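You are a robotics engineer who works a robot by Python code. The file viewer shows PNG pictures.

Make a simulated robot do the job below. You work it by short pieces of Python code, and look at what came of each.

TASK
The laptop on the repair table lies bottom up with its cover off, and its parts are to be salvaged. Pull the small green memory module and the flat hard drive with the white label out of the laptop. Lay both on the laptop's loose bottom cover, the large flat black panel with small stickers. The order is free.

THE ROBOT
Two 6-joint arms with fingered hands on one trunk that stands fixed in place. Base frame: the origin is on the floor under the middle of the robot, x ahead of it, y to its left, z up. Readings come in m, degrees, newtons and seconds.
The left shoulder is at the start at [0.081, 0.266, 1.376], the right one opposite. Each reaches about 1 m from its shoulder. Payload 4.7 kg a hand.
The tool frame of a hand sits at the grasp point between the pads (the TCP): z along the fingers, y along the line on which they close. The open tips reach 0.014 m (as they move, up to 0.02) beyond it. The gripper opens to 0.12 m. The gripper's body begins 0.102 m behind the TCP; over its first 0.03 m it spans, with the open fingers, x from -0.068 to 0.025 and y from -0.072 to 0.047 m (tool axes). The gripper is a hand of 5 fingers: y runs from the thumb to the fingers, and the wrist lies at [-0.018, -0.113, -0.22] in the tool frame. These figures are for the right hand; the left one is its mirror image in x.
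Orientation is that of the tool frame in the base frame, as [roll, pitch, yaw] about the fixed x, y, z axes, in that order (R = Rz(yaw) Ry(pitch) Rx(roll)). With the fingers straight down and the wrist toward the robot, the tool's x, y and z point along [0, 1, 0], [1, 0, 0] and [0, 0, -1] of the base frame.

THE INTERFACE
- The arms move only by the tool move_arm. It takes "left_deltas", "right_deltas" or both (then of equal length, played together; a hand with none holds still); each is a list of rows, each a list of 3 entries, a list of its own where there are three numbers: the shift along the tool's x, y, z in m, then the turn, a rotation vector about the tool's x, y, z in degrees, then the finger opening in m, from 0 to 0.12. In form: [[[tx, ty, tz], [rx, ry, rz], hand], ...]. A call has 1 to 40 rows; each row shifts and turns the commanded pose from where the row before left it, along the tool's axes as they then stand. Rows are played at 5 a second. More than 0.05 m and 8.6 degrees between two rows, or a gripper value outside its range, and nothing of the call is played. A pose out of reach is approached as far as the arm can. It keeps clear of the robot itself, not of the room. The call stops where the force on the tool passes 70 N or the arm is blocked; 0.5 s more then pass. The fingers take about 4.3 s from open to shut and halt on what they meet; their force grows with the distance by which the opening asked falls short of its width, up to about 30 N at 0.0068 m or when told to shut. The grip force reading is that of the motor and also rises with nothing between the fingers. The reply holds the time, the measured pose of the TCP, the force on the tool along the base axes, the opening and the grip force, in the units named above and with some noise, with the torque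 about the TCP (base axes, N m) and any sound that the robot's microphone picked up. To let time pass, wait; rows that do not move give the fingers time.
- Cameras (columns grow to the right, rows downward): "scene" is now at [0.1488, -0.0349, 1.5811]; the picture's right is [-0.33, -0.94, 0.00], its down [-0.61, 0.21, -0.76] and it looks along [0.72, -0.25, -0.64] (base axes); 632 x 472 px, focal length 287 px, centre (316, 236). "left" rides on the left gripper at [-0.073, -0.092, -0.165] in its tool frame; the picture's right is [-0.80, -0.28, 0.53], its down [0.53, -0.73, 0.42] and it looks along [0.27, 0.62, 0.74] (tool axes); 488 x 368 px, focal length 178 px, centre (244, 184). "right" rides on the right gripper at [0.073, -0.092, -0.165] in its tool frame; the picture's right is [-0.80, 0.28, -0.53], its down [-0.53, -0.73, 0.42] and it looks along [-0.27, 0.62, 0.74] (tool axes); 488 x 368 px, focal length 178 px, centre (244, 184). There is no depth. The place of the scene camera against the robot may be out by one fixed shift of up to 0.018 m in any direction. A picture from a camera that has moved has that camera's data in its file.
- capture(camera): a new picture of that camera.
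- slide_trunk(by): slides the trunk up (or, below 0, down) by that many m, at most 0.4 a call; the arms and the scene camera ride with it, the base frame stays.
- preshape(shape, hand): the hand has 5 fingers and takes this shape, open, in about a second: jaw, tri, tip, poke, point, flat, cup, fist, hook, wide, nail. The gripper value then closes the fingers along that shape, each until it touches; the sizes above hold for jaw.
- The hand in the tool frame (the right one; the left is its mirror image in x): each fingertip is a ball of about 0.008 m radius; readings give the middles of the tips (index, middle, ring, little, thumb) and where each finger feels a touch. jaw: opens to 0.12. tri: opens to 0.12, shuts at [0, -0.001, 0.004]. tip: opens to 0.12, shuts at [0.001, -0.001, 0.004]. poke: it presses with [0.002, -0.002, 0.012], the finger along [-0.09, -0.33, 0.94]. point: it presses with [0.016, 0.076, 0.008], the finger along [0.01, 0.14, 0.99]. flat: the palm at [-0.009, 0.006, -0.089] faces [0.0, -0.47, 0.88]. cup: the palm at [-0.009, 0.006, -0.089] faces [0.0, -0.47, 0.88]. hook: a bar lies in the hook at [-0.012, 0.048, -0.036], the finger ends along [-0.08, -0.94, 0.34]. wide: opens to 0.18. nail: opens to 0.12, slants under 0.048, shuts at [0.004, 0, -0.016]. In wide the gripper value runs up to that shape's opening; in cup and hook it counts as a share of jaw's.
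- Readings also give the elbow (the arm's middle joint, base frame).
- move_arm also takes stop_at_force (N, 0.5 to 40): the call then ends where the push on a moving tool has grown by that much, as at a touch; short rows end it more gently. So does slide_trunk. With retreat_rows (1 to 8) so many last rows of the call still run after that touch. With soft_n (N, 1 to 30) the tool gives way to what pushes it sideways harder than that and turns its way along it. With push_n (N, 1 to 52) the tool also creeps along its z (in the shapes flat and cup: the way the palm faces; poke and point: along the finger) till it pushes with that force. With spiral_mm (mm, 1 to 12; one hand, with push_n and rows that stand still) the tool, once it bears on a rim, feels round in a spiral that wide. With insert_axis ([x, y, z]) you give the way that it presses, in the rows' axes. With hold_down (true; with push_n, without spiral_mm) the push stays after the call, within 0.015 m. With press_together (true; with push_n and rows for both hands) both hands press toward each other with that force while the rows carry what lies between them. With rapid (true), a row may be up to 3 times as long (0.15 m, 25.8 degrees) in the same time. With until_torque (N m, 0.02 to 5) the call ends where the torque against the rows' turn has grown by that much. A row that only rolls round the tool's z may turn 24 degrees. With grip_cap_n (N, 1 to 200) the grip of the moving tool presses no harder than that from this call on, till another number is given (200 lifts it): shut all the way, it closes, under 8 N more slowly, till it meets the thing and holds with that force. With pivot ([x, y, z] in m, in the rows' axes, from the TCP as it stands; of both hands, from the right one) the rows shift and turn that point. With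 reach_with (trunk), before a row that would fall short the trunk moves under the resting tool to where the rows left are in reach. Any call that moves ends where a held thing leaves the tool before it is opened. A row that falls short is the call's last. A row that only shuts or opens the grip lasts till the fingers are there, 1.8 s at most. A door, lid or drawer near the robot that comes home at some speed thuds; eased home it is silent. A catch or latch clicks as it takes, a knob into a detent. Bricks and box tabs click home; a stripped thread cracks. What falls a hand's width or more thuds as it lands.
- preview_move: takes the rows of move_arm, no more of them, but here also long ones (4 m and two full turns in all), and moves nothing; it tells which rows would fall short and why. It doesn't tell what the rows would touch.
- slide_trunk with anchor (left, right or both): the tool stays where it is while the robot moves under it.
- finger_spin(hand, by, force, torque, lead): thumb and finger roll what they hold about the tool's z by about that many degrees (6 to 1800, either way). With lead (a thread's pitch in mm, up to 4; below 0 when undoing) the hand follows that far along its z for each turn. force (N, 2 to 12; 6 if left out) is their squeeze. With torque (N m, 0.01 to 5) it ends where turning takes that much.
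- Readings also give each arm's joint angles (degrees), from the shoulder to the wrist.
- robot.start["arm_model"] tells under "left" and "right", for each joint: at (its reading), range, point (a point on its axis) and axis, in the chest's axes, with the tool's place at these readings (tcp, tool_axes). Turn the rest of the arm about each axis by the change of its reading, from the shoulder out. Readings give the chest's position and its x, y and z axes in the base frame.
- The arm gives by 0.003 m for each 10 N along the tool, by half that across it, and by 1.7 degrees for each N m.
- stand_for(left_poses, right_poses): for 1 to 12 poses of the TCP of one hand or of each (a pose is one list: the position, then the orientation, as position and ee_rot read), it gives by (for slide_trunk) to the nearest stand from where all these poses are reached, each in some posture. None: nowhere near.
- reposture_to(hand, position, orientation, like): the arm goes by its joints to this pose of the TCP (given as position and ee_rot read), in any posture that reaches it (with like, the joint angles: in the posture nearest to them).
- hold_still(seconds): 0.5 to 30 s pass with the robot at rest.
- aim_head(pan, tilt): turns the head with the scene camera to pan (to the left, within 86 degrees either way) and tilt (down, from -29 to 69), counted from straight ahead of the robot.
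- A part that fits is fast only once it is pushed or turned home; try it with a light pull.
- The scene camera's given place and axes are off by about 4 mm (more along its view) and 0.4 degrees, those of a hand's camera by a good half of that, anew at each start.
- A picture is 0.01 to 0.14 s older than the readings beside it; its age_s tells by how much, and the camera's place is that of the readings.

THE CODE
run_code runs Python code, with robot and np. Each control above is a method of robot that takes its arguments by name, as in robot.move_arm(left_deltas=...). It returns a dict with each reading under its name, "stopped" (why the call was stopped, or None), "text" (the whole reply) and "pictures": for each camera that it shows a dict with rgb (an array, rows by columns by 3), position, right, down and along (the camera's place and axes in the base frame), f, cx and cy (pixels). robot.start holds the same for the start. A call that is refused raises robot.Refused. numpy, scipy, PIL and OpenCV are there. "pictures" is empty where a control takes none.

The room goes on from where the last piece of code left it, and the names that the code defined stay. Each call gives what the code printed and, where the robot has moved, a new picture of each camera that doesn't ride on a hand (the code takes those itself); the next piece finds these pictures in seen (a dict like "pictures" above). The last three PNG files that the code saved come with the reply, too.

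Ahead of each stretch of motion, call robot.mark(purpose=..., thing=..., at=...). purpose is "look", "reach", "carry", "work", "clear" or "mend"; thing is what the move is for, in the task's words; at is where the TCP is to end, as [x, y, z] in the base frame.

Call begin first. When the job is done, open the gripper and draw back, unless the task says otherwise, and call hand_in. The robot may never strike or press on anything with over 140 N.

Request:
begin()

```text
The code runs in /workdir/runs/start0.
clock: 0.0
left_position: [0.7292, 0.265, 0.9596]
left_ee_rot: [-180.0, -0.1, 90.1]
left_ft_force: [-0.2, 0.5, 0.3]
left_torque: [0.0, -0.02, -0.06]
left_gripper_width: 0.1197
left_grip_force: 0.0
left_shape: jaw
left_fingertips: [[-0.0066, 0.0682, 0.0046], [0.013, 0.0673, 0.0048], [0.0337, 0.0694, 0.0], [0.0507, 0.0675, -0.0222], [0.0004, -0.0689, 0.0034]]
left_joint angles: [30.5, 11.9, 0.0, 94.0, 8.4, -86.4, 9.3]
left_elbow: [0.3265, 0.3299, 1.0316]
right_position: [0.3967, -0.4384, 0.9411]
right_ee_rot: [-179.9, -0.1, 90.0]
right_ft_force: [-0.6, 0.2, -0.4]
right_torque: [-0.01, -0.01, 0.01]
right_gripper_width: 0.1199
right_grip_force: 0.1
right_shape: jaw
right_fingertips: [[0.0067, 0.068, 0.0034], [-0.0127, 0.0683, 0.0049], [-0.0334, 0.0684, -0.0004], [-0.0506, 0.0665, -0.0224], [-0.0004, -0.07, 0.0032]]
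right_joint angles: [-17.2, 50.2, 0.0, 135.7, 31.7, -71.3, 30.5]
right_elbow: [-0.011, -0.5915, 1.1064]
trunk travel left (down, up): [-0.85, 0.09]
chest position: [0.0038, -0.0025, 1.3715]
chest axes: [[1.0, 0.0, -0.0029], [0.0, 1.0, 0.0011], [0.0029, -0.0011, 1.0]]
head pan, tilt: [-19.4, 40.0]
at 0 s; pictures: scene
```

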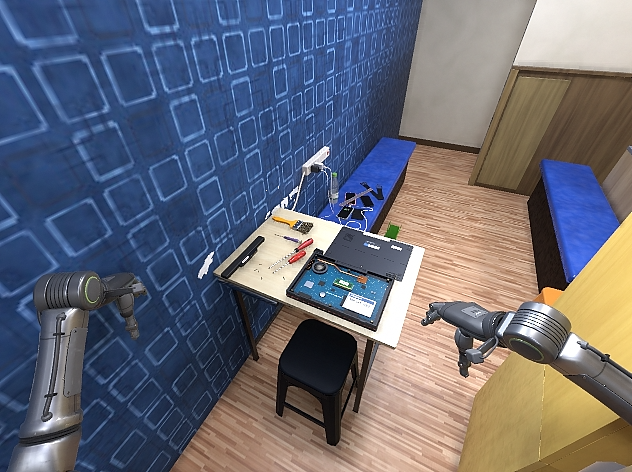

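```python
from PIL import Image
import cv2, json
print(robot.start.keys())
print(robot.start['arm_model'])
P={}
for c in ['scene','left','right']:
    r=robot.capture(camera=c)
    P[c]=r['pictures'][c]
    print(c,{k:v for k,v in P[c].items() if k!='rgb'})
def save(p,name,box=None,s=1):
    im=Image.fromarray(p['rgb'])
    if box: im=im.crop(box)
    im=im.resize((int(im.width*s),int(im.height*s)),Image.BICUBIC)
    im.save(name)
save(P['scene'],'s.png',(200,190,440,360),5)
save(P['left'],'l.png',None,2)
save(P['right'],'r.png',None,2)
```

```text
dict_keys(['stopped', 'text', 'clock', 'left_position', 'left_ee_rot', 'left_ft_force', 'left_torque', 'left_gripper_width', 'left_grip_force', 'left_shape', 'left_fingertips', 'left_joint angles', 'left_elbow', 'right_position', 'right_ee_rot', 'right_ft_force', 'right_torque', 'right_gripper_width', 'right_grip_force', 'right_shape', 'right_fingertips', 'right_joint angles', 'right_elbow', 'trunk travel left (down, up)', 'chest position', 'chest axes', 'head pan, tilt', 'pictures', 'arm_model'])
{'left': {'at': [30.54, 11.9, 0.0, 94.02, 8.42, -86.37, 9.33], 'range': [[-66.0, 170.0], [-23.0, 147.0], [0.0, 0.0], [2.0, 144.0], [-164.0, 164.0], [-115.0, 115.0], [-172.0, 172.0]], 'point': [[0.066, 0.1928, 0.0003], [0.0773, 0.2674, 0.0032], [0.1425, 0.2885, -0.105], [0.3223, 0.3328, -0.3418], [0.4264, 0.321, -0.311], [0.6087, 0.2853, -0.19], [0.642, 0.2853, -0.2337]], 'axis': [[0.0009, -0.9557, -0.2945], [0.8598, -0.1496, 0.4881], [0.0, 0.0, 0.0], [-0.0462, -0.975, -0.2175], [-0.8221, 0.1608, -0.5462], [-0.1288, -0.9869, -0.0968], [-0.6056, 0.001, 0.7958]], 'slides': [False, False, False, False, False, False, False], 'tcp': [0.7232, 0.2672, -0.4097], 'tool_axes': [[-0.0002, 1.0, -0.0014], [1.0, 0.0002, 0.0047], [0.0047, -0.0014,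 -1.0]]}, 'right': {'at': [-17.18, 50.17, 0.0, 135.73, 31.66, -71.26, 30.52], 'range': [[-66.0, 170.0], [-23.0, 147.0], [0.0, 0.0], [2.0, 144.0], [-164.0, 164.0], [-115.0, 115.0], [-172.0, 172.0]], 'point': [[0.066, -0.1898, 0.0007], [0.0594, -0.265, 0.0017], [0.0279, -0.3621, -0.0757], [-0.0147, -0.5913, -0.2654], [0.0899, -0.5603, -0.2608], [0.277, -0.4536, -0.208], [0.3103, -0.4536, -0.2518]], 'axis': [[-0.0009, -0.955, 0.2966], [-0.9562, 0.0876, 0.2794], [0.0, 0.0, 0.0], [0.1587, -0.6468, 0.7459], [0.8437, 0.4813, 0.2379], [0.4042, -0.8611, 0.3085], [0.6056, -0.0008, -0.7958]], 'slides': [False, False, False, False, False, False, False], 'tcp': [0.3915, -0.4359, -0.4278], 'tool_axes': [[-0.0001, 1.0, -0.001], [1.0, 0.0001, 0.0048], [0.0048, -0.001, -1.0]]}}
scene {'position': array([ 0.1488, -0.0349,  1.5811]), 'right': array([-0.3328, -0.943 ,  0.    ]), 'down': array([-0.6079,  0.2146, -0.7644]), 'along': array([ 0.7209, -0.2544, -0.6447]), 'f': 286.9, 'cx': 316.0, 'cy': 236.0, 'age_s': 0.04}
left {'position': array([0.6372, 0.1928, 1.1256]), 'right': array([-0.281 , -0.8037, -0.5244]), 'down': array([-0.7338,  0.5321, -0.4223]), 'along': array([ 0.6185,  0.2661, -0.7393]), 'f': 177.6, 'cx': 244.0, 'cy': 184.0, 'age_s': 0.026}
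right {'position': array([ 0.3068, -0.365 ,  1.1056]), 'right': array([ 0.2817, -0.8024,  0.5261]), 'down': array([-0.7316, -0.5344, -0.4233]), 'along': array([ 0.6207, -0.2657, -0.7376]), 'f': 177.6, 'cx': 244.0, 'cy': 184.0, 'age_s': 0.04}
at 0 s; pictures: s.png, l.png, r.png
```

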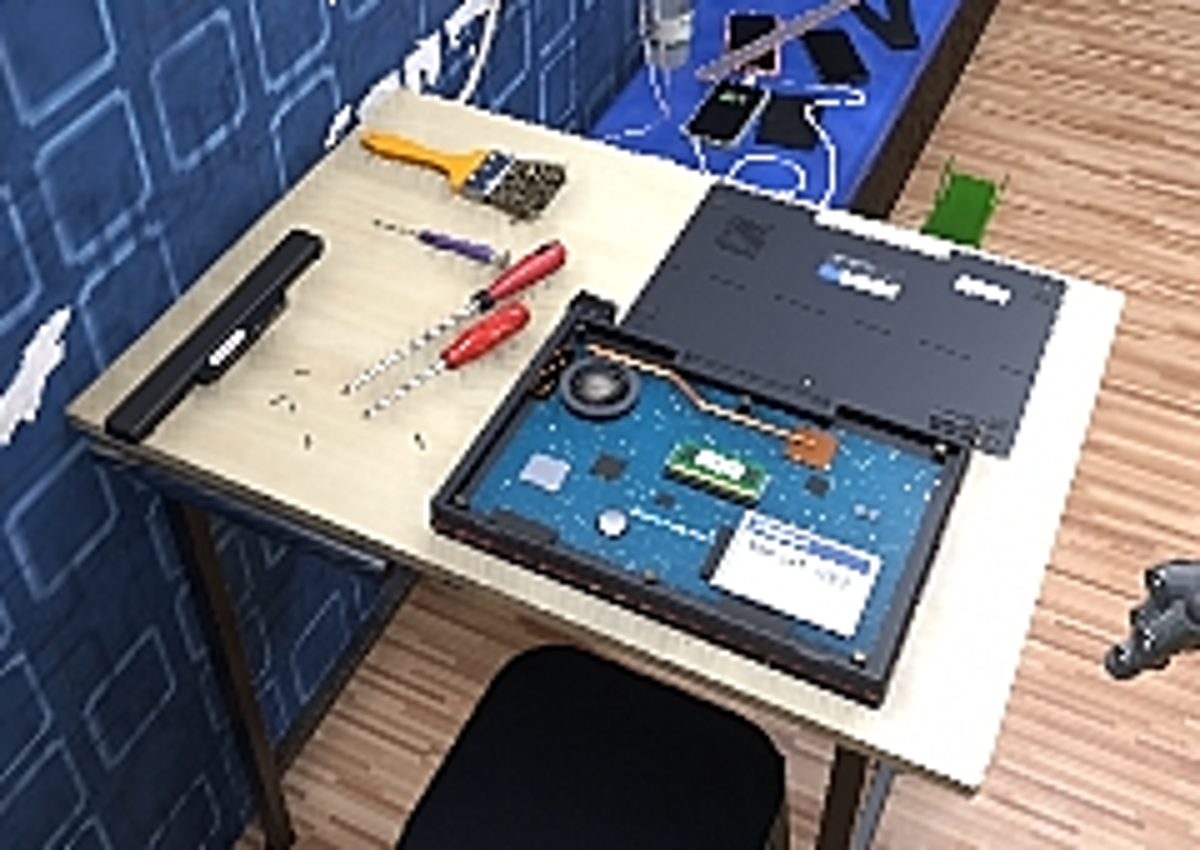

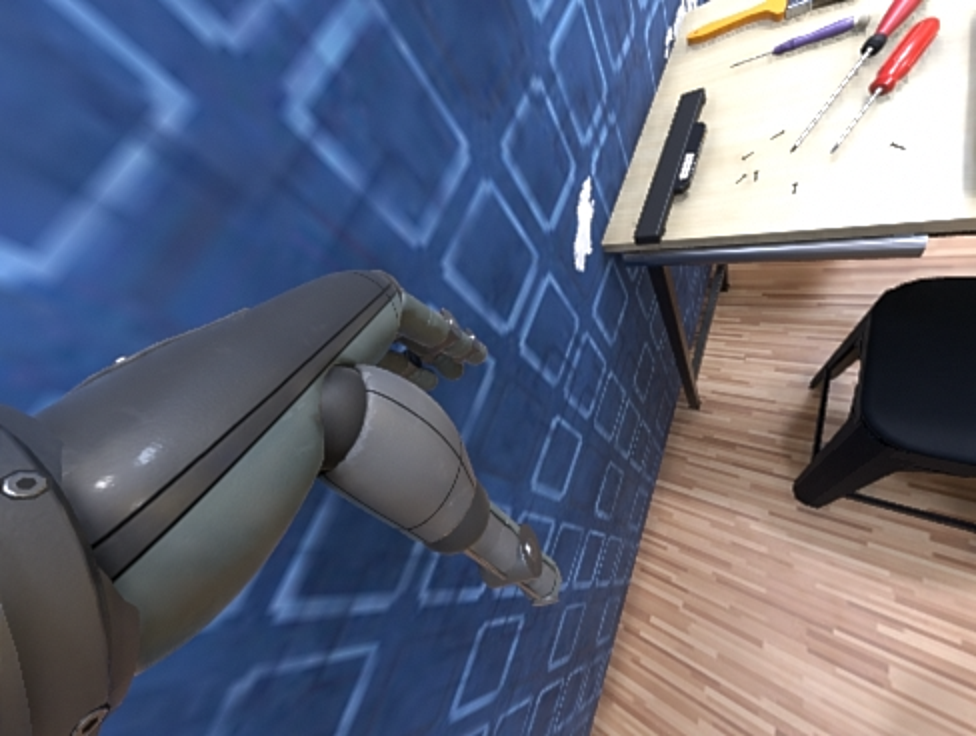

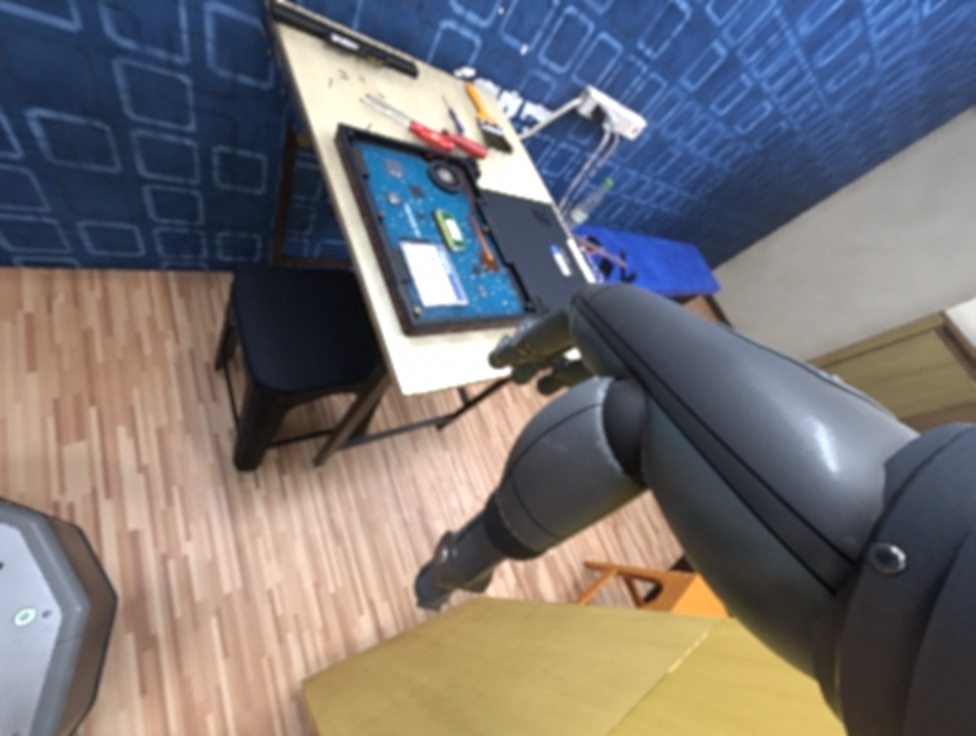

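```python
def cap(c,n=6):
    ps=[robot.capture(camera=c)['pictures'][c] for _ in range(n)]
    p=dict(ps[-1]); p['rgb']=np.clip(np.mean([q['rgb'].astype(float) for q in ps],0),0,255).astype(np.uint8)
    for k in ['position','right','down','along']: p[k]=np.mean([q[k] for q in ps],0)
    return p
def ray(p,u,v):
    d=p['along']+p['right']*(u-p['cx'])/p['f']+p['down']*(v-p['cy'])/p['f']
    return np.array(p['position']),d/np.linalg.norm(d)
def onz(p,u,v,z):
    o,d=ray(p,u,v); return o+d*(z-o[2])/d[2]
def tri(*obs):
    A=np.zeros((3,3));b=np.zeros(3)
    rs=[ray(*o) for o in obs]
    for o,d in rs:
        M=np.eye(3)-np.outer(d,d);A+=M;b+=M@o
    X=np.linalg.solve(A,b)
    return X,[float(np.linalg.norm(np.cross(X-o,d))) for o,d in rs]
def proj(p,X):
    d=np.array(X)-p['position'];z=d@p['along']
    return np.array([p['cx']+p['f']*(d@p['right'])/z,p['cy']+p['f']*(d@p['down'])/z])
from PIL import ImageDraw
def zoom(p,name,box,s,step=10,pts=None):
    im=Image.fromarray(p['rgb']).crop(box)
    im=im.resize((int(im.width*s),int(im.height*s)),Image.BICUBIC)
    dr=ImageDraw.Draw(im)
    for u in range((box[0]//step+1)*step,box[2],step):
        x=(u-box[0])*s; dr.line([(x,0),(x,8)],fill=(255,255,0)); dr.text((x+2,8),str(u),fill=(255,255,0))
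    for v in range((box[1]//step+1)*step,box[3],step):
        y=(v-box[1])*s; dr.line([(0,y),(8,y)],fill=(255,255,0)); dr.text((10,y-4),str(v),fill=(255,255,0))
    if pts is not None:
        for X in pts:
            u,v=proj(p,X); x=(u-box[0])*s;y=(v-box[1])*s
            dr.ellipse([x-2,y-2,x+2,y+2],outline=(255,0,255),fill=(255,0,255))
    im.save(name)
np.set_printoptions(precision=4,suppress=True)
S0=cap('scene');R0=cap('right');L0=cap('left')
zoom(S0,'s.png',(280,240,400,340),10)
zoom(R0,'r.png',(160,55,290,175),8)
print(tri((S0,200+68/5,190+411/5),(L0,603/2,246/2),(R0,270/2,0)))
print(tri((S0,200+978/5,190+788/5),(R0,403/2,394/2)))
print(tri((S0,200+880/5,190+700/5),(R0,407/2,334/2)))
print(tri((S0,200+720/5,190+463/5),(R0,452/2,230/2)))
print(tri((S0,200+855/5,190+637/5),(R0,423/2,305/2)))
print(tri((S0,200+420/5,190+441/5),(L0,898/2,146/2)))
```

```text
(array([1.0288, 0.0983, 0.7335]), [0.009224177987178664, 0.00756021866092922, 0.0034363289715468328])
(array([ 0.4857, -0.4049,  0.7793]), [0.0031607028245571544, 0.0031607028245572073])
(array([ 0.5545, -0.3769,  0.7805]), [0.0013875656773729749, 0.001387565677372743])
(array([ 0.7558, -0.3546,  0.7869]), [0.00235519346844665, 0.0023551934684466285])
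(array([ 0.5887, -0.3746,  0.7994]), [0.00016488500685251075, 0.00016488500685240886])
(array([ 0.9081, -0.1688,  0.7284]), [0.004834926414070623, 0.0048349264140710255])
at 0 s; pictures: s.png, r.png
```

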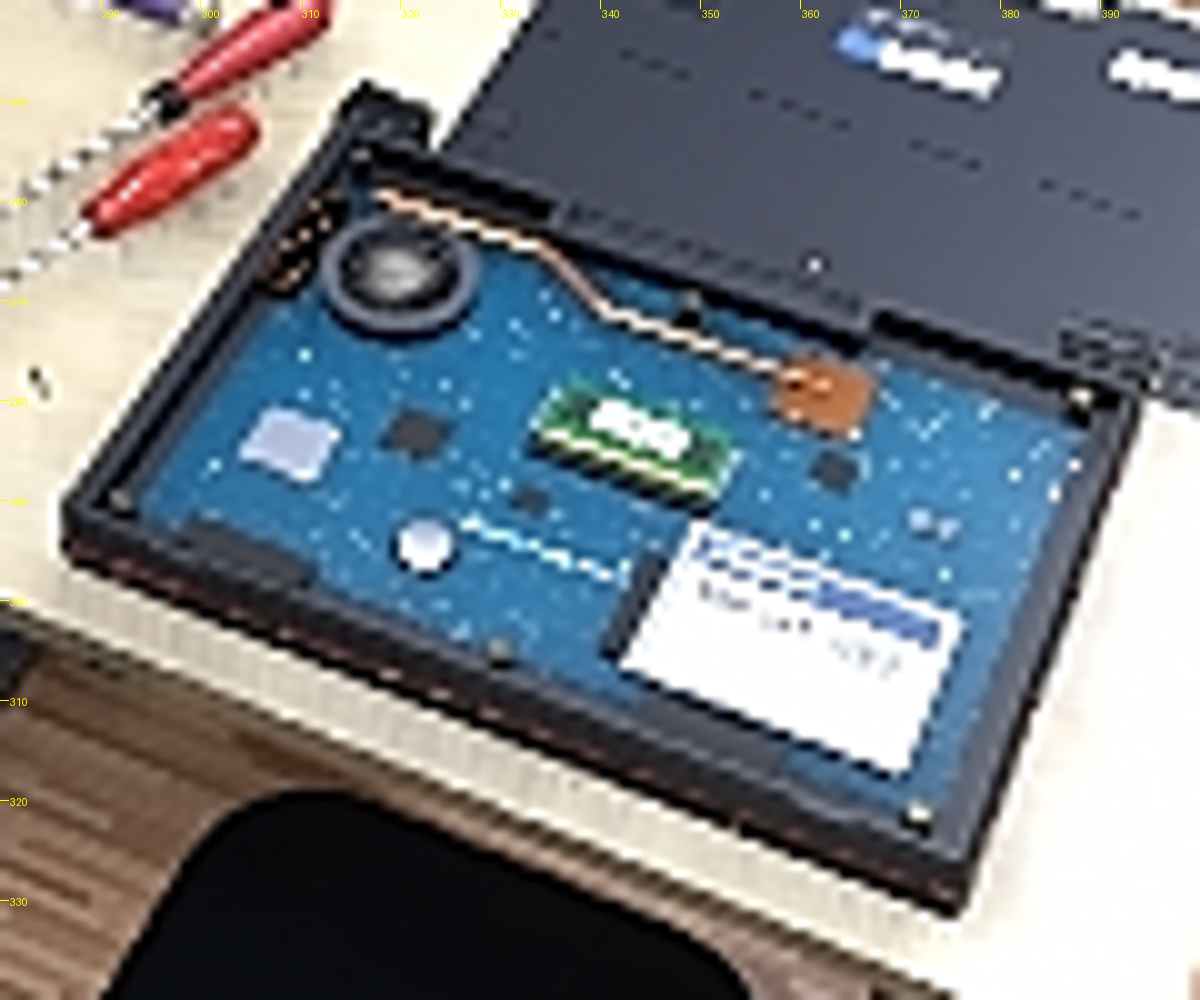

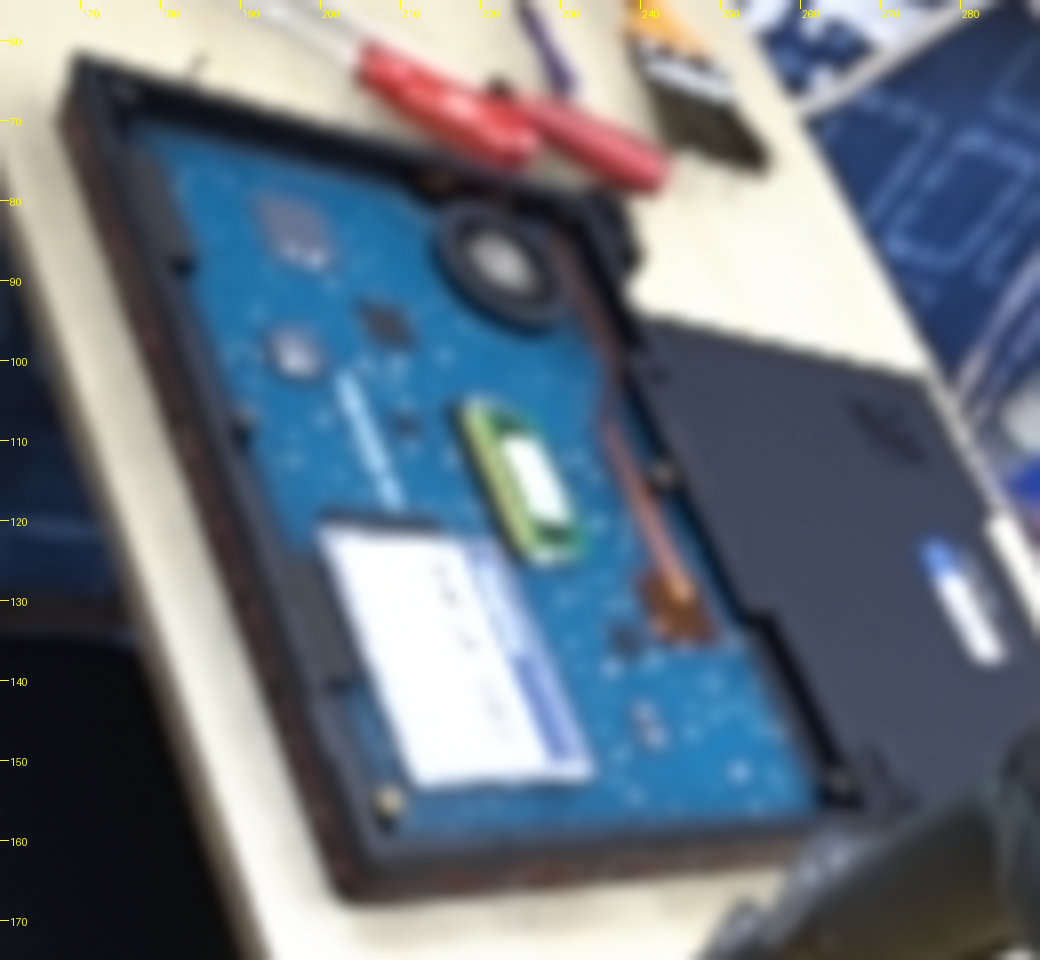

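```python
zoom(S0,'s.png',(205,200,325,300),10)
zoom(L0,'l.png',(290,0,488,140),6)
zoom(S0,'s2.png',(370,280,500,390),9)
```

```text
at 0 s; pictures: s.png, l.png, s2.png
```

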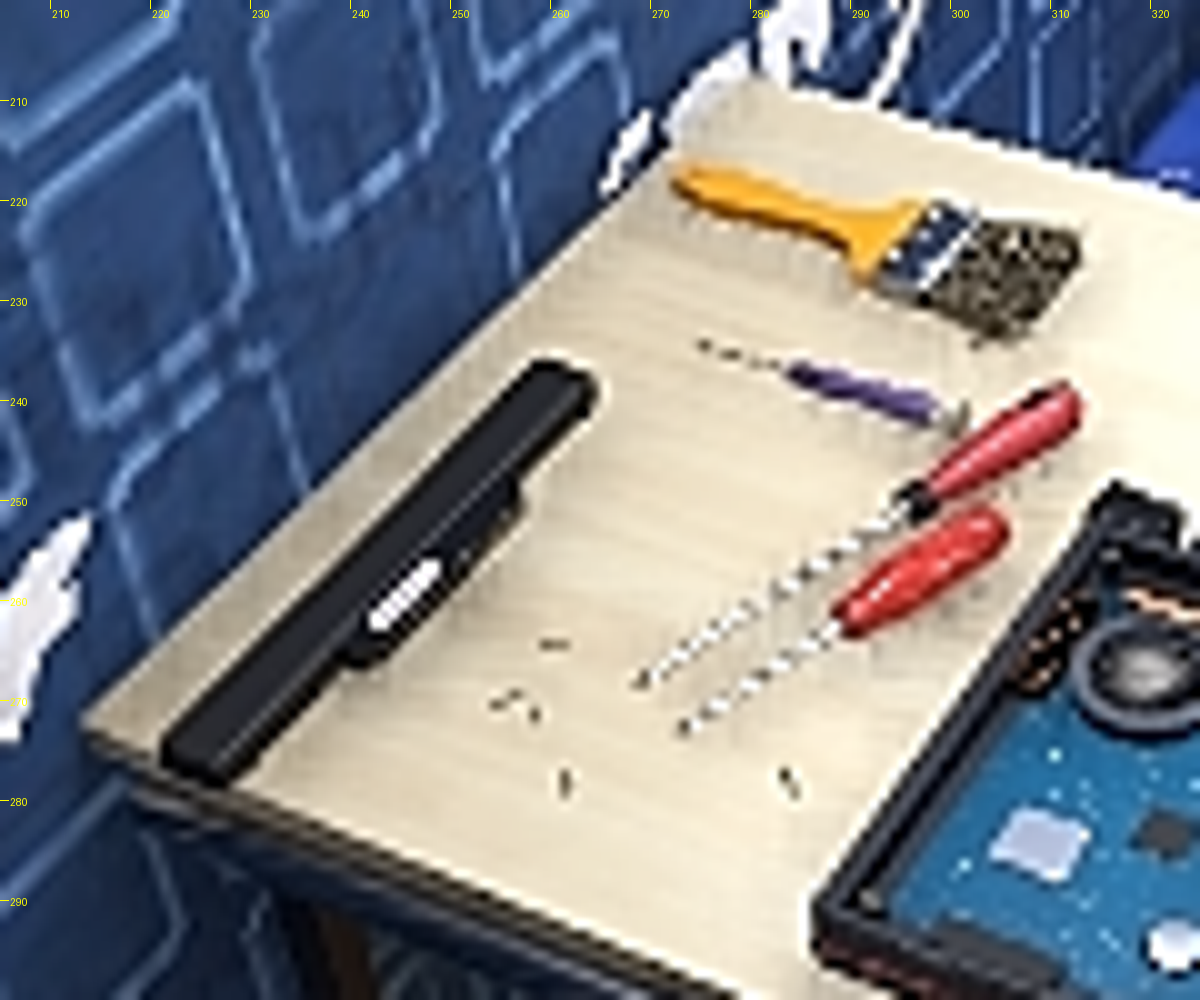

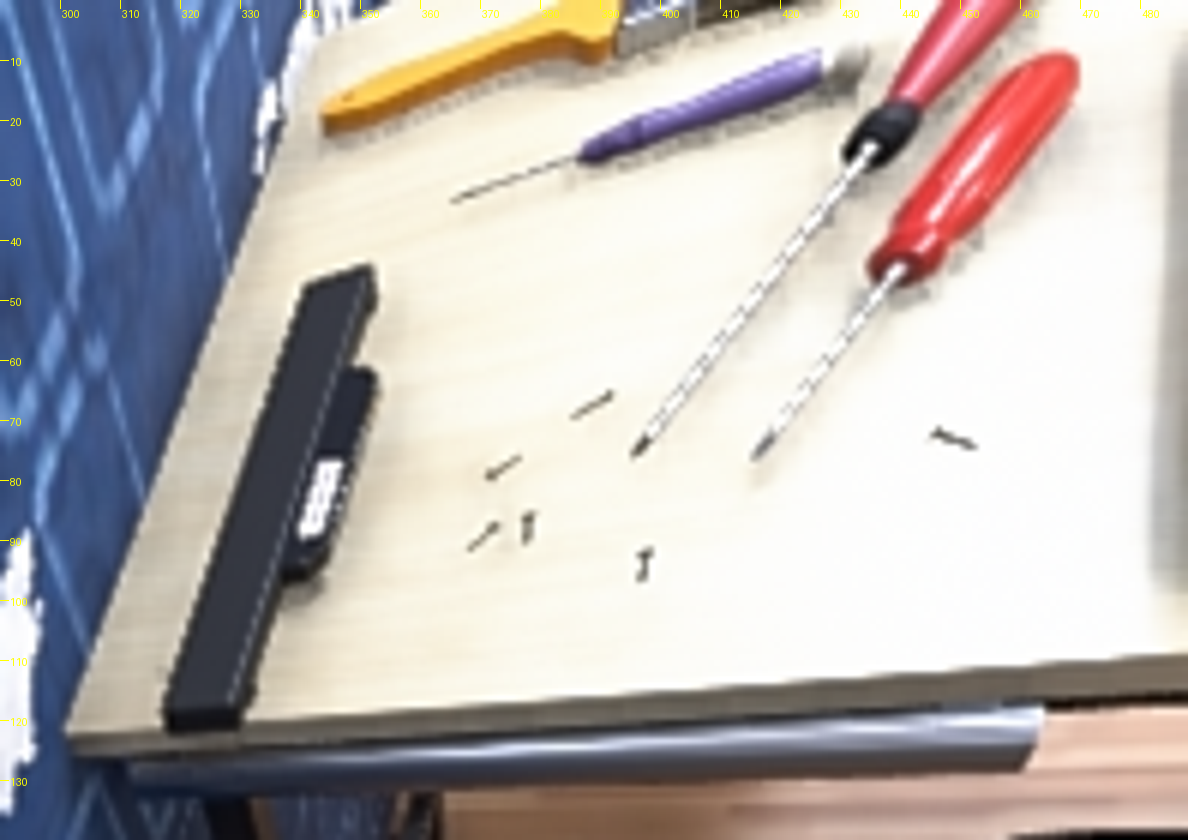

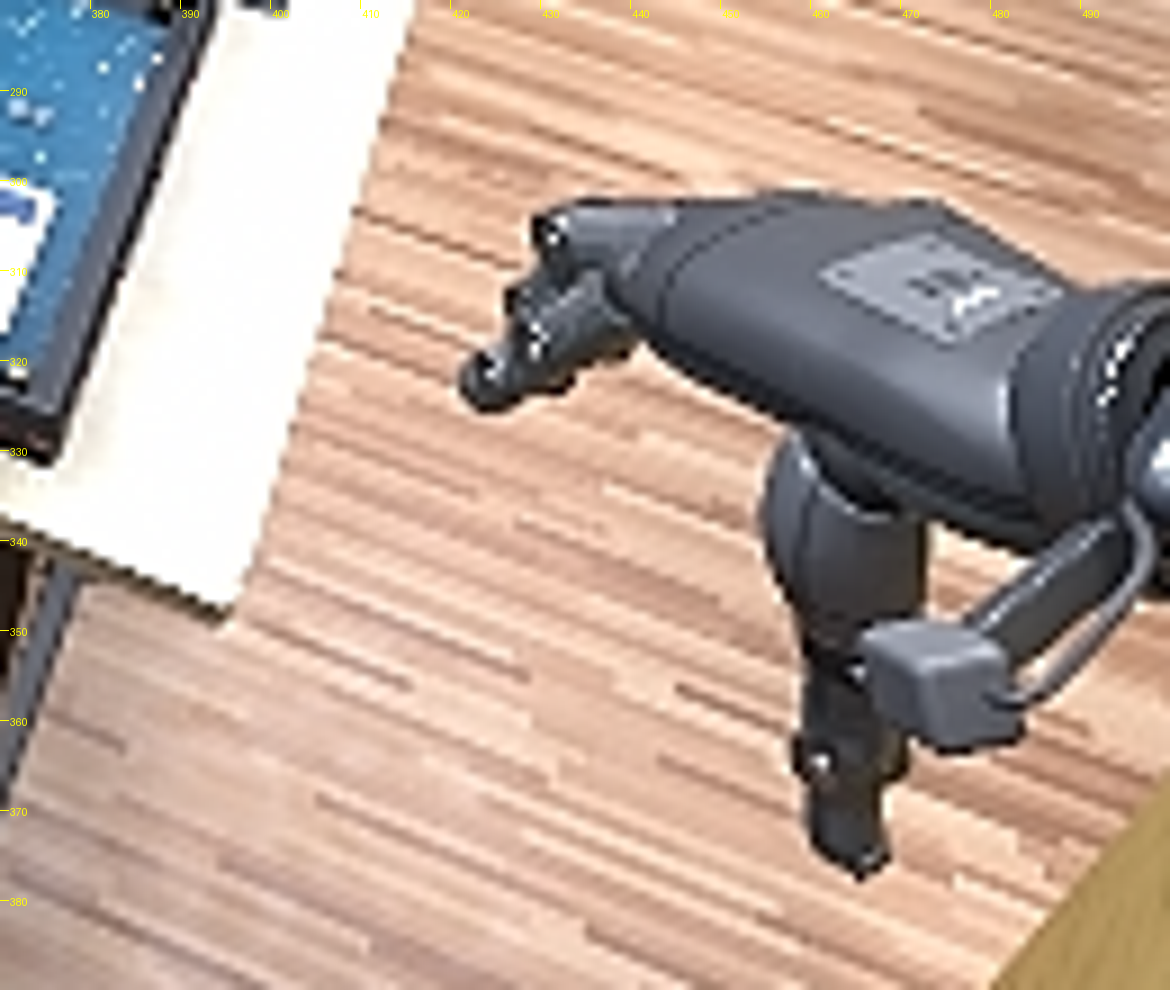

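```python
from scipy.spatial.transform import Rotation as Rot
from scipy.optimize import least_squares
st=robot.start
def pose(r,h='right'):
    return np.array(r[h+'_position']),Rot.from_euler('xyz',r[h+'_ee_rot'],degrees=True).as_matrix()
def tips(r,h='right'):
    p,R=pose(r,h); return p+np.array(r[h+'_fingertips'])@R.T
print([proj(S0,t) for t in tips(st)], proj(S0,R0['position']))
print([proj(S0,t) for t in tips(st,'left')])
def adj(p,dp,dr):
    q=dict(p);R=Rot.from_rotvec(dr).as_matrix()
    q['position']=p['position']+dp
    for k in ['right','down','along']: q[k]=R@p[k]
    return q
tab=[{'S':(283.8,278.2),'L':(448.8,73),'R':(184.5,63.3)},
{'S':(261.5,278.3),'L':(397.3,94)},
{'S':(260.3,264.4),'L':(388.8,67.4)},
{'S':(258.4,271.3),'L':(377.9,87.8)},
{'S':(268.4,268.6),'L':(395.3,76)},
{'S':(212.8,272.2),'L':(301,122.3)},
{'S':(274.7,234.3),'L':(365,33.5)},
{'S':(395.7,347.5),'R':(201.5,197)}]
oth=[{'S':(369.7,317.5),'R':(211.8,153.2)},{'S':(376.3,301.5),'R':(234.3,152)},{'S':(341.8,306.4),'R':(199.8,121)},{'S':(349.6,291.7),'R':(221,122)},
{'S':(344,282.6),'R':(226.6,115)},{'S':(322.5,294.5),'R':(196.8,99.2)},{'S':(319.7,267.1),'R':(222.6,87.5)},{'S':(371.8,321.1),'R':(208.6,155.2)},{'S':(292.1,289.7),'R':(175.6,66.5)},{'S':(349.1,270.1),'R':(243.2,114)},{'S':(388.1,279.7),'R':(265,152.5)}]
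def cams(x): return {'S':adj(S0,x[0:3],x[3:6]),'L':adj(L0,x[6:9],x[9:12]),'R':adj(R0,x[12:15],x[15:18])}
allp=tab+oth
X0=np.array([tri(*[({'S':S0,'L':L0,'R':R0}[k],*v) for k,v in o.items()])[0] for o in allp])
def res(x):
    C=cams(x);X=x[19:].reshape(-1,3);r=[]
    for i,o in enumerate(allp):
        for k,v in o.items(): r+=list((proj(C[k],X[i])-v)/0.5)
        if i<len(tab): r.append((X[i,2]-x[18])/0.001)
    r+=list((proj(C['S'],tips(st)[0])-(424,322.6))/1.0)
    r+=list((proj(C['S'],tips(st)[4])-(465.3,374))/1.0)
    r+=list(x[0:3]/0.011)+list(x[3:6]/0.006)+list(x[6:9]/0.0025)+list(x[9:12]/0.004)+list(x[12:15]/0.0025)+list(x[15:18]/0.004)
    return np.array(r)
sol=least_squares(res,np.r_[np.zeros(18),0.75,X0.ravel()])
print(sol.x[:19],sol.cost);print(sol.x[19:].reshape(-1,3))
C0=cams(sol.x)
```

```text
[array([419.8135, 318.8483]), array([425.9258, 316.9566]), array([433.0804, 313.4886]), array([441.377 , 307.1502]), array([458.9503, 367.8767])] [463.1382 347.8086]
[array([138.5997, 289.0437]), array([130.7642, 291.1934]), array([121.7438, 291.4921]), array([110.8868, 288.3739]), array([128.9403, 331.3874])]
[ 0.0116  0.0016  0.0024  0.0043 -0.0008  0.0036  0.0008 -0.0011 -0.002
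 -0.0002  0.0019  0.0002  0.0006 -0.0003  0.0029  0.0009 -0.0045  0.0008
  0.7519] 112.2825759464126
[[ 0.8982 -0.1524  0.7505]
 [ 0.9221 -0.0737  0.7517]
 [ 0.9926 -0.1064  0.756 ]
 [ 0.9673 -0.0669  0.7512]
 [ 0.968  -0.1064  0.7511]
 [ 1.0202  0.1034  0.7514]
 [ 1.1659 -0.178   0.7513]
 [ 0.5085 -0.41    0.7519]
 [ 0.6204 -0.377   0.7701]
 [ 0.6672 -0.4258  0.7748]
 [ 0.6891 -0.3067  0.7731]
 [ 0.7306 -0.3529  0.781 ]
 [ 0.7806 -0.354   0.7753]
 [ 0.7594 -0.2628  0.7709]
 [ 0.8783 -0.2947  0.7812]
 [ 0.6006 -0.3729  0.7794]
 [ 0.8087 -0.1657  0.7799]
 [ 0.8237 -0.3936  0.7856]
 [ 0.7329 -0.5082  0.7854]]
at 0 s; pictures: none, as the robot has not moved
```

```python
sol=least_squares(res,sol.x,loss='soft_l1')
print(sol.x[:19],sol.cost)
C0=cams(sol.x);X=sol.x[19:].reshape(-1,3)
for i,o in enumerate(allp): print(i,X[i],{k:proj(C0[k],X[i])-v for k,v in o.items()})
print(res(sol.x)[-22:])
zoom(S0,'s.png',(90,260,170,350),10,pts=tips(st,'left'))
zoom(R0,'r.png',(170,140,330,320),6,pts=tips(st))
zoom(L0,'l.png',(170,140,330,320),6,pts=tips(st,'left'))
```

```text
[ 0.0101  0.0038  0.0037  0.0028 -0.0013  0.0047  0.0001 -0.0006 -0.0011
  0.0001  0.0011 -0.0004  0.0009 -0.0007  0.0019 -0.     -0.0035 -0.0004
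  0.7484] 26.20560518276363
0 [ 0.8995 -0.1542  0.7481] {'S': array([-0.052 ,  0.1532]), 'L': array([-0.0093, -0.247 ]), 'R': array([-0.1645, -0.037 ])}
1 [ 0.9243 -0.0755  0.7487] {'S': array([0.735 , 0.4675]), 'L': array([-0.222 , -0.0409])}
2 [ 1.0012 -0.1171  0.7489] {'S': array([ 8.4062, -1.7353]), 'L': array([-0.0301,  1.1067])}
3 [ 0.9699 -0.0684  0.7483] {'S': array([-0.1551, -0.2747]), 'L': array([0.1113, 0.0853])}
4 [ 0.9705 -0.1082  0.7483] {'S': array([-0.2488, -0.1016]), 'L': array([ 0.0935, -0.0243])}
5 [1.0238 0.1041 0.7482] {'S': array([-0.5842,  0.0175]), 'L': array([ 0.2162, -0.1761])}
6 [ 1.1703 -0.1805  0.7484] {'S': array([-0.0279,  0.1014]), 'L': array([-0.026 , -0.0747])}
7 [ 0.5099 -0.4112  0.7484] {'S': array([-0.035 , -0.0326]), 'R': array([-0.007,  0.041])}
8 [ 0.6234 -0.3782  0.7655] {'S': array([ 0.0196, -0.0564]), 'R': array([-0.0428,  0.0181])}
9 [ 0.6709 -0.4276  0.7699] {'S': array([-0.0035,  0.0064]), 'R': array([ 0.0057, -0.0014])}
10 [ 0.6926 -0.3073  0.7685] {'S': array([ 0.0118, -0.0328]), 'R': array([-0.0255,  0.0105])}
11 [ 0.7345 -0.354   0.7764] {'S': array([-0.1708,  0.4232]), 'R': array([ 0.3413, -0.0786])}
12 [ 0.7853 -0.3551  0.7705] {'S': array([-0.0904,  0.1701]), 'R': array([ 0.1564, -0.0343])}
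13 [ 0.7636 -0.263   0.7662] {'S': array([-0.0153,  0.0391]), 'R': array([ 0.0319, -0.0121])}
14 [ 0.884  -0.2953  0.7763] {'S': array([-0.0639,  0.1147]), 'R': array([ 0.1096, -0.0233])}
15 [ 0.6034 -0.3741  0.775 ] {'S': array([-0.0077,  0.0241]), 'R': array([ 0.0176, -0.008 ])}
16 [ 0.8132 -0.1651  0.7752] {'S': array([-0.0102,  0.0288]), 'R': array([ 0.0227, -0.0096])}
17 [ 0.829  -0.3952  0.7807] {'S': array([ 0.07  , -0.1039]), 'R': array([-0.1057,  0.0131])}
18 [ 0.7378 -0.5111  0.7802] {'S': array([ 0.0899, -0.1018]), 'R': array([-0.1139, -0.0012])}
[ 0.865   0.1931 -0.3844 -1.0773  0.9188  0.3475  0.3365  0.4749 -0.2158
  0.7912  0.0464 -0.2421 -0.4233  0.0174  0.2873 -0.092   0.3502 -0.2826
  0.7659 -0.0121 -0.8783 -0.1097]
at 0 s; pictures: s.png, r.png, l.png
```

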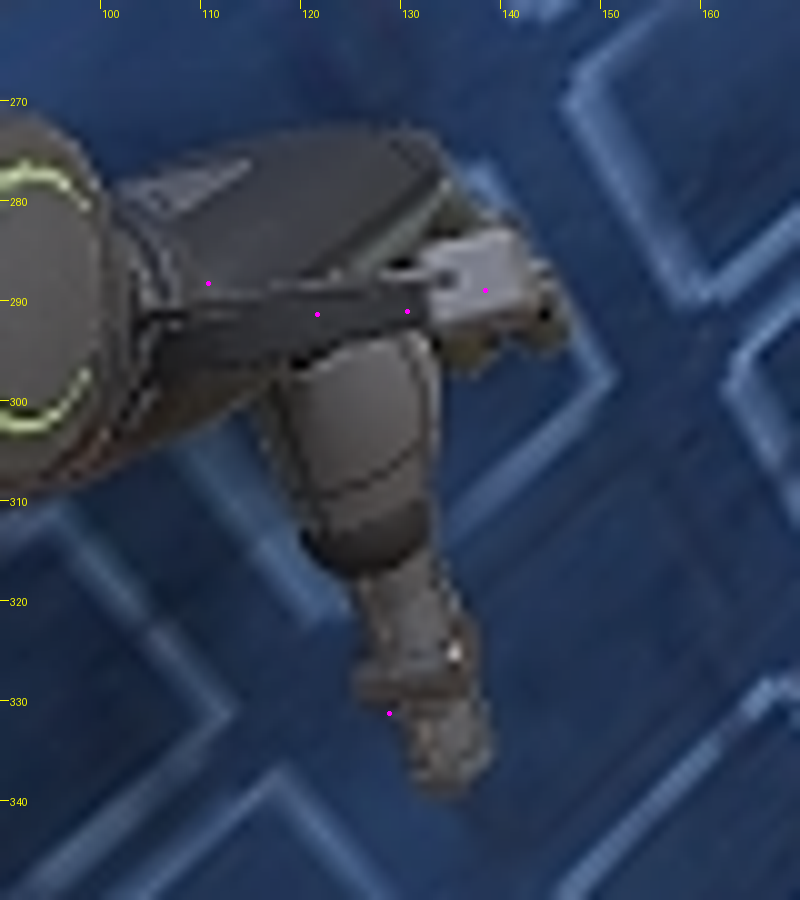

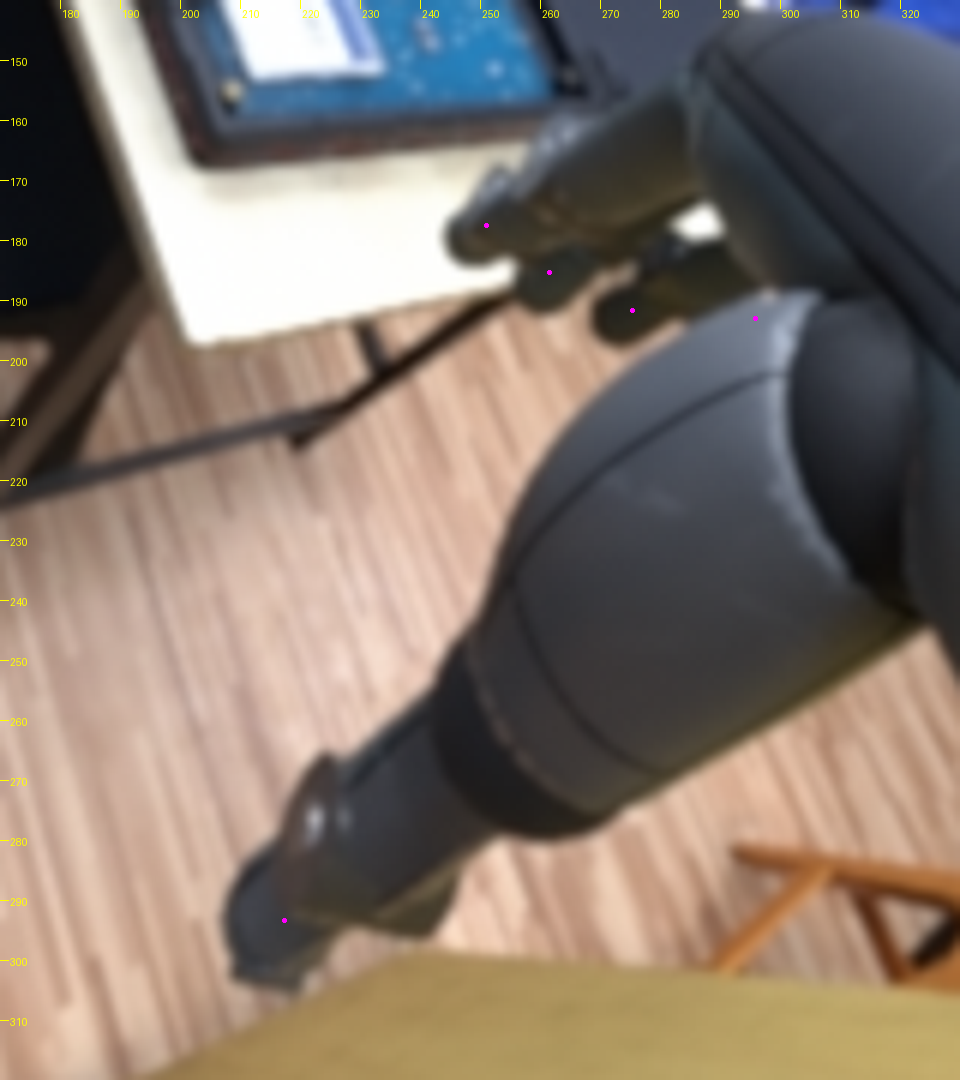

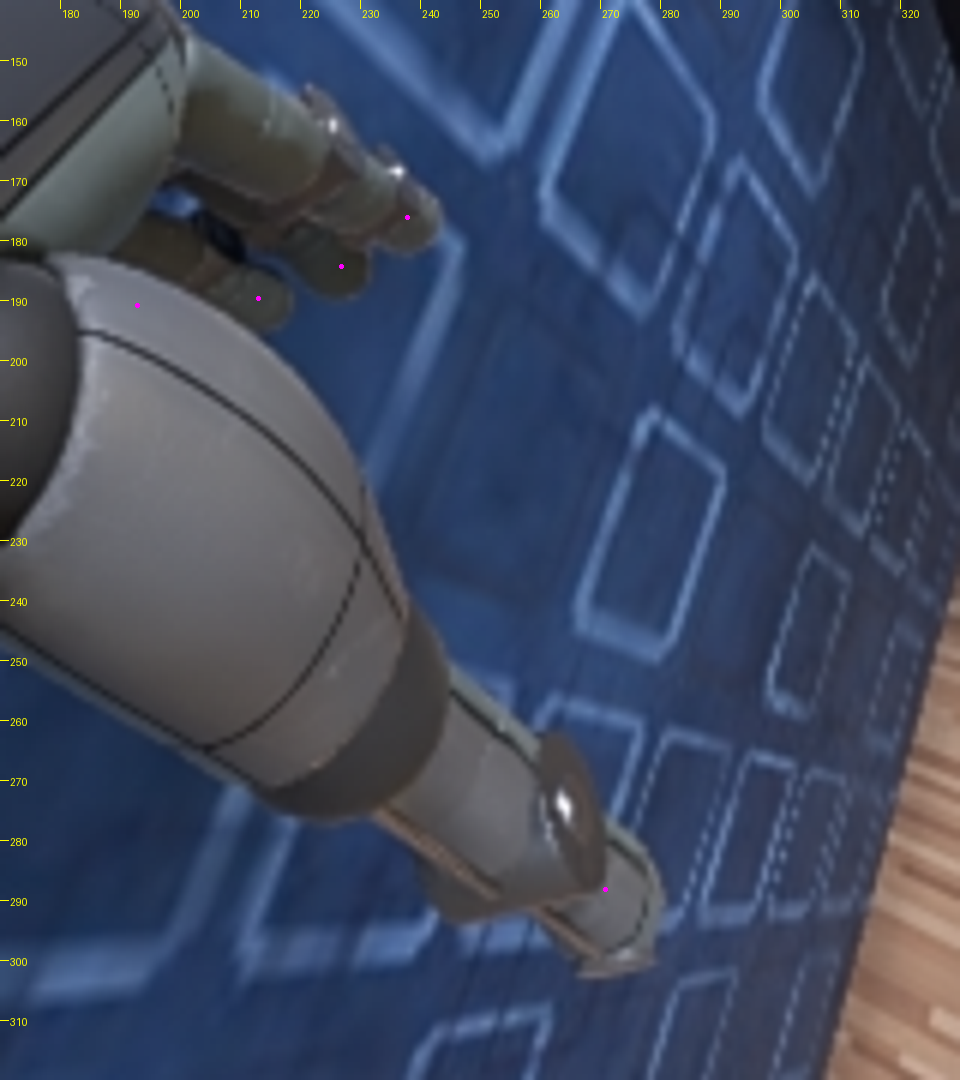

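```python
tab[2]['L']=(373.8,77.8)
res0=res
def res1(x):
    C=cams(x)
    return np.r_[res0(x),proj(C['S'],tips(st,'left')[4])-(134.5,334.5),proj(C['S'],tips(st,'left')[0])-(144,292.5)]
sol=least_squares(res1,sol.x,loss='soft_l1')
print(sol.x[:19],sol.cost)
C0=cams(sol.x);X=sol.x[19:].reshape(-1,3);print(X)
sx=sol.x.copy()
# laptop frame: a = to the right along front edge, b = away
a=X[15]-X[16];a[2]=0;a/=np.linalg.norm(a);b=np.array([-a[1],a[0],0]);print(a,b,np.degrees(np.arctan2(b[1],b[0])))
O=np.array([0.78,-0.355,0])
def W(u,v,z): return O+a*u+b*v+np.array([0,0,z])
def Lp(X): 
    d=np.array(X)-O; return np.array([d@a,d@b,d[2]])
def top(p,name,z,ur,vr,sc=3000,step=0.01,pts=None):
    us=np.arange(ur[0],ur[1],1/sc);vs=np.arange(vr[1],vr[0],-1/sc)
    U,V=np.meshgrid(us,vs)
    Xw=O+U[...,None]*a+V[...,None]*b+np.array([0,0,z])-p['position']
    Z=Xw@p['along']
    mx=p['cx']+p['f']*(Xw@p['right'])/Z-0.5;my=p['cy']+p['f']*(Xw@p['down'])/Z-0.5
    arr=cv2.remap(p['rgb'],mx.astype(np.float32),my.astype(np.float32),cv2.INTER_CUBIC)
    if name is None: return arr
    im=Image.fromarray(arr);dr=ImageDraw.Draw(im)
    for u in np.arange(np.ceil(ur[0]/step)*step,ur[1],step):
        x=(u-ur[0])*sc;dr.line([(x,0),(x,8)],fill=(255,255,0));dr.text((x+2,8),str(int(round(u*1000))),fill=(255,0,0))
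        for v in np.arange(np.ceil(vr[0]/step)*step,vr[1],step):
            y=(vr[1]-v)*sc; dr.point([(x,y),(x+1,y),(x,y+1),(x-1,y),(x,y-1)],fill=(255,0,0))
    for v in np.arange(np.ceil(vr[0]/step)*step,vr[1],step):
        y=(vr[1]-v)*sc;dr.line([(0,y),(8,y)],fill=(255,255,0));dr.text((10,y-4),str(int(round(v*1000))),fill=(255,0,0))
    im.save(name);return arr
print([Lp(x) for x in X[8:]])
top(C0['S'],'s.png',0.772,(-0.22,0.24),(-0.18,0.36),2000,0.02)
top(C0['R'],'r.png',0.772,(-0.22,0.24),(-0.18,0.36),2000,0.02)
```

```text
[ 0.0092  0.0059  0.0067  0.0027 -0.0007  0.0048  0.0004  0.0003 -0.0008
  0.0004  0.0004  0.0007  0.0005 -0.0003  0.0022  0.0004 -0.0039 -0.0001
  0.7485] 6.7823910826095775
[[ 0.9005 -0.153   0.7482]
 [ 0.9253 -0.0743  0.7488]
 [ 1.0051 -0.0823  0.7487]
 [ 0.9709 -0.067   0.7485]
 [ 0.9715 -0.1069  0.7484]
 [ 1.0248  0.1056  0.7484]
 [ 1.1717 -0.1792  0.7485]
 [ 0.5098 -0.4106  0.7485]
 [ 0.6238 -0.3776  0.7653]
 [ 0.6714 -0.427   0.7697]
 [ 0.6934 -0.3065  0.7681]
 [ 0.7354 -0.3533  0.7761]
 [ 0.7863 -0.3544  0.7701]
 [ 0.7646 -0.262   0.7658]
 [ 0.8853 -0.2944  0.7759]
 [ 0.6038 -0.3734  0.7748]
 [ 0.8145 -0.1637  0.7747]
 [ 0.8301 -0.3945  0.7804]
 [ 0.7385 -0.5107  0.7801]]
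[-0.7088 -0.7054  0.    ] [ 0.7054 -0.7088  0.    ] -45.14084832438439
[array([ 0.1266, -0.0942,  0.7653]), array([ 0.1277, -0.0256,  0.7697]), array([ 0.0271, -0.0955,  0.7681]), array([ 0.0304, -0.0327,  0.7761]), array([-0.0049,  0.004 ,  0.7701]), array([-0.0547, -0.0767,  0.7658]), array([-0.1174,  0.0313,  0.7759]), array([ 0.1379, -0.1112,  0.7748]), array([-0.1594, -0.1112,  0.7747]), array([-0.0077,  0.0634,  0.7804]), array([0.1393, 0.0811, 0.7801])]
at 0 s; pictures: s.png, r.png
```

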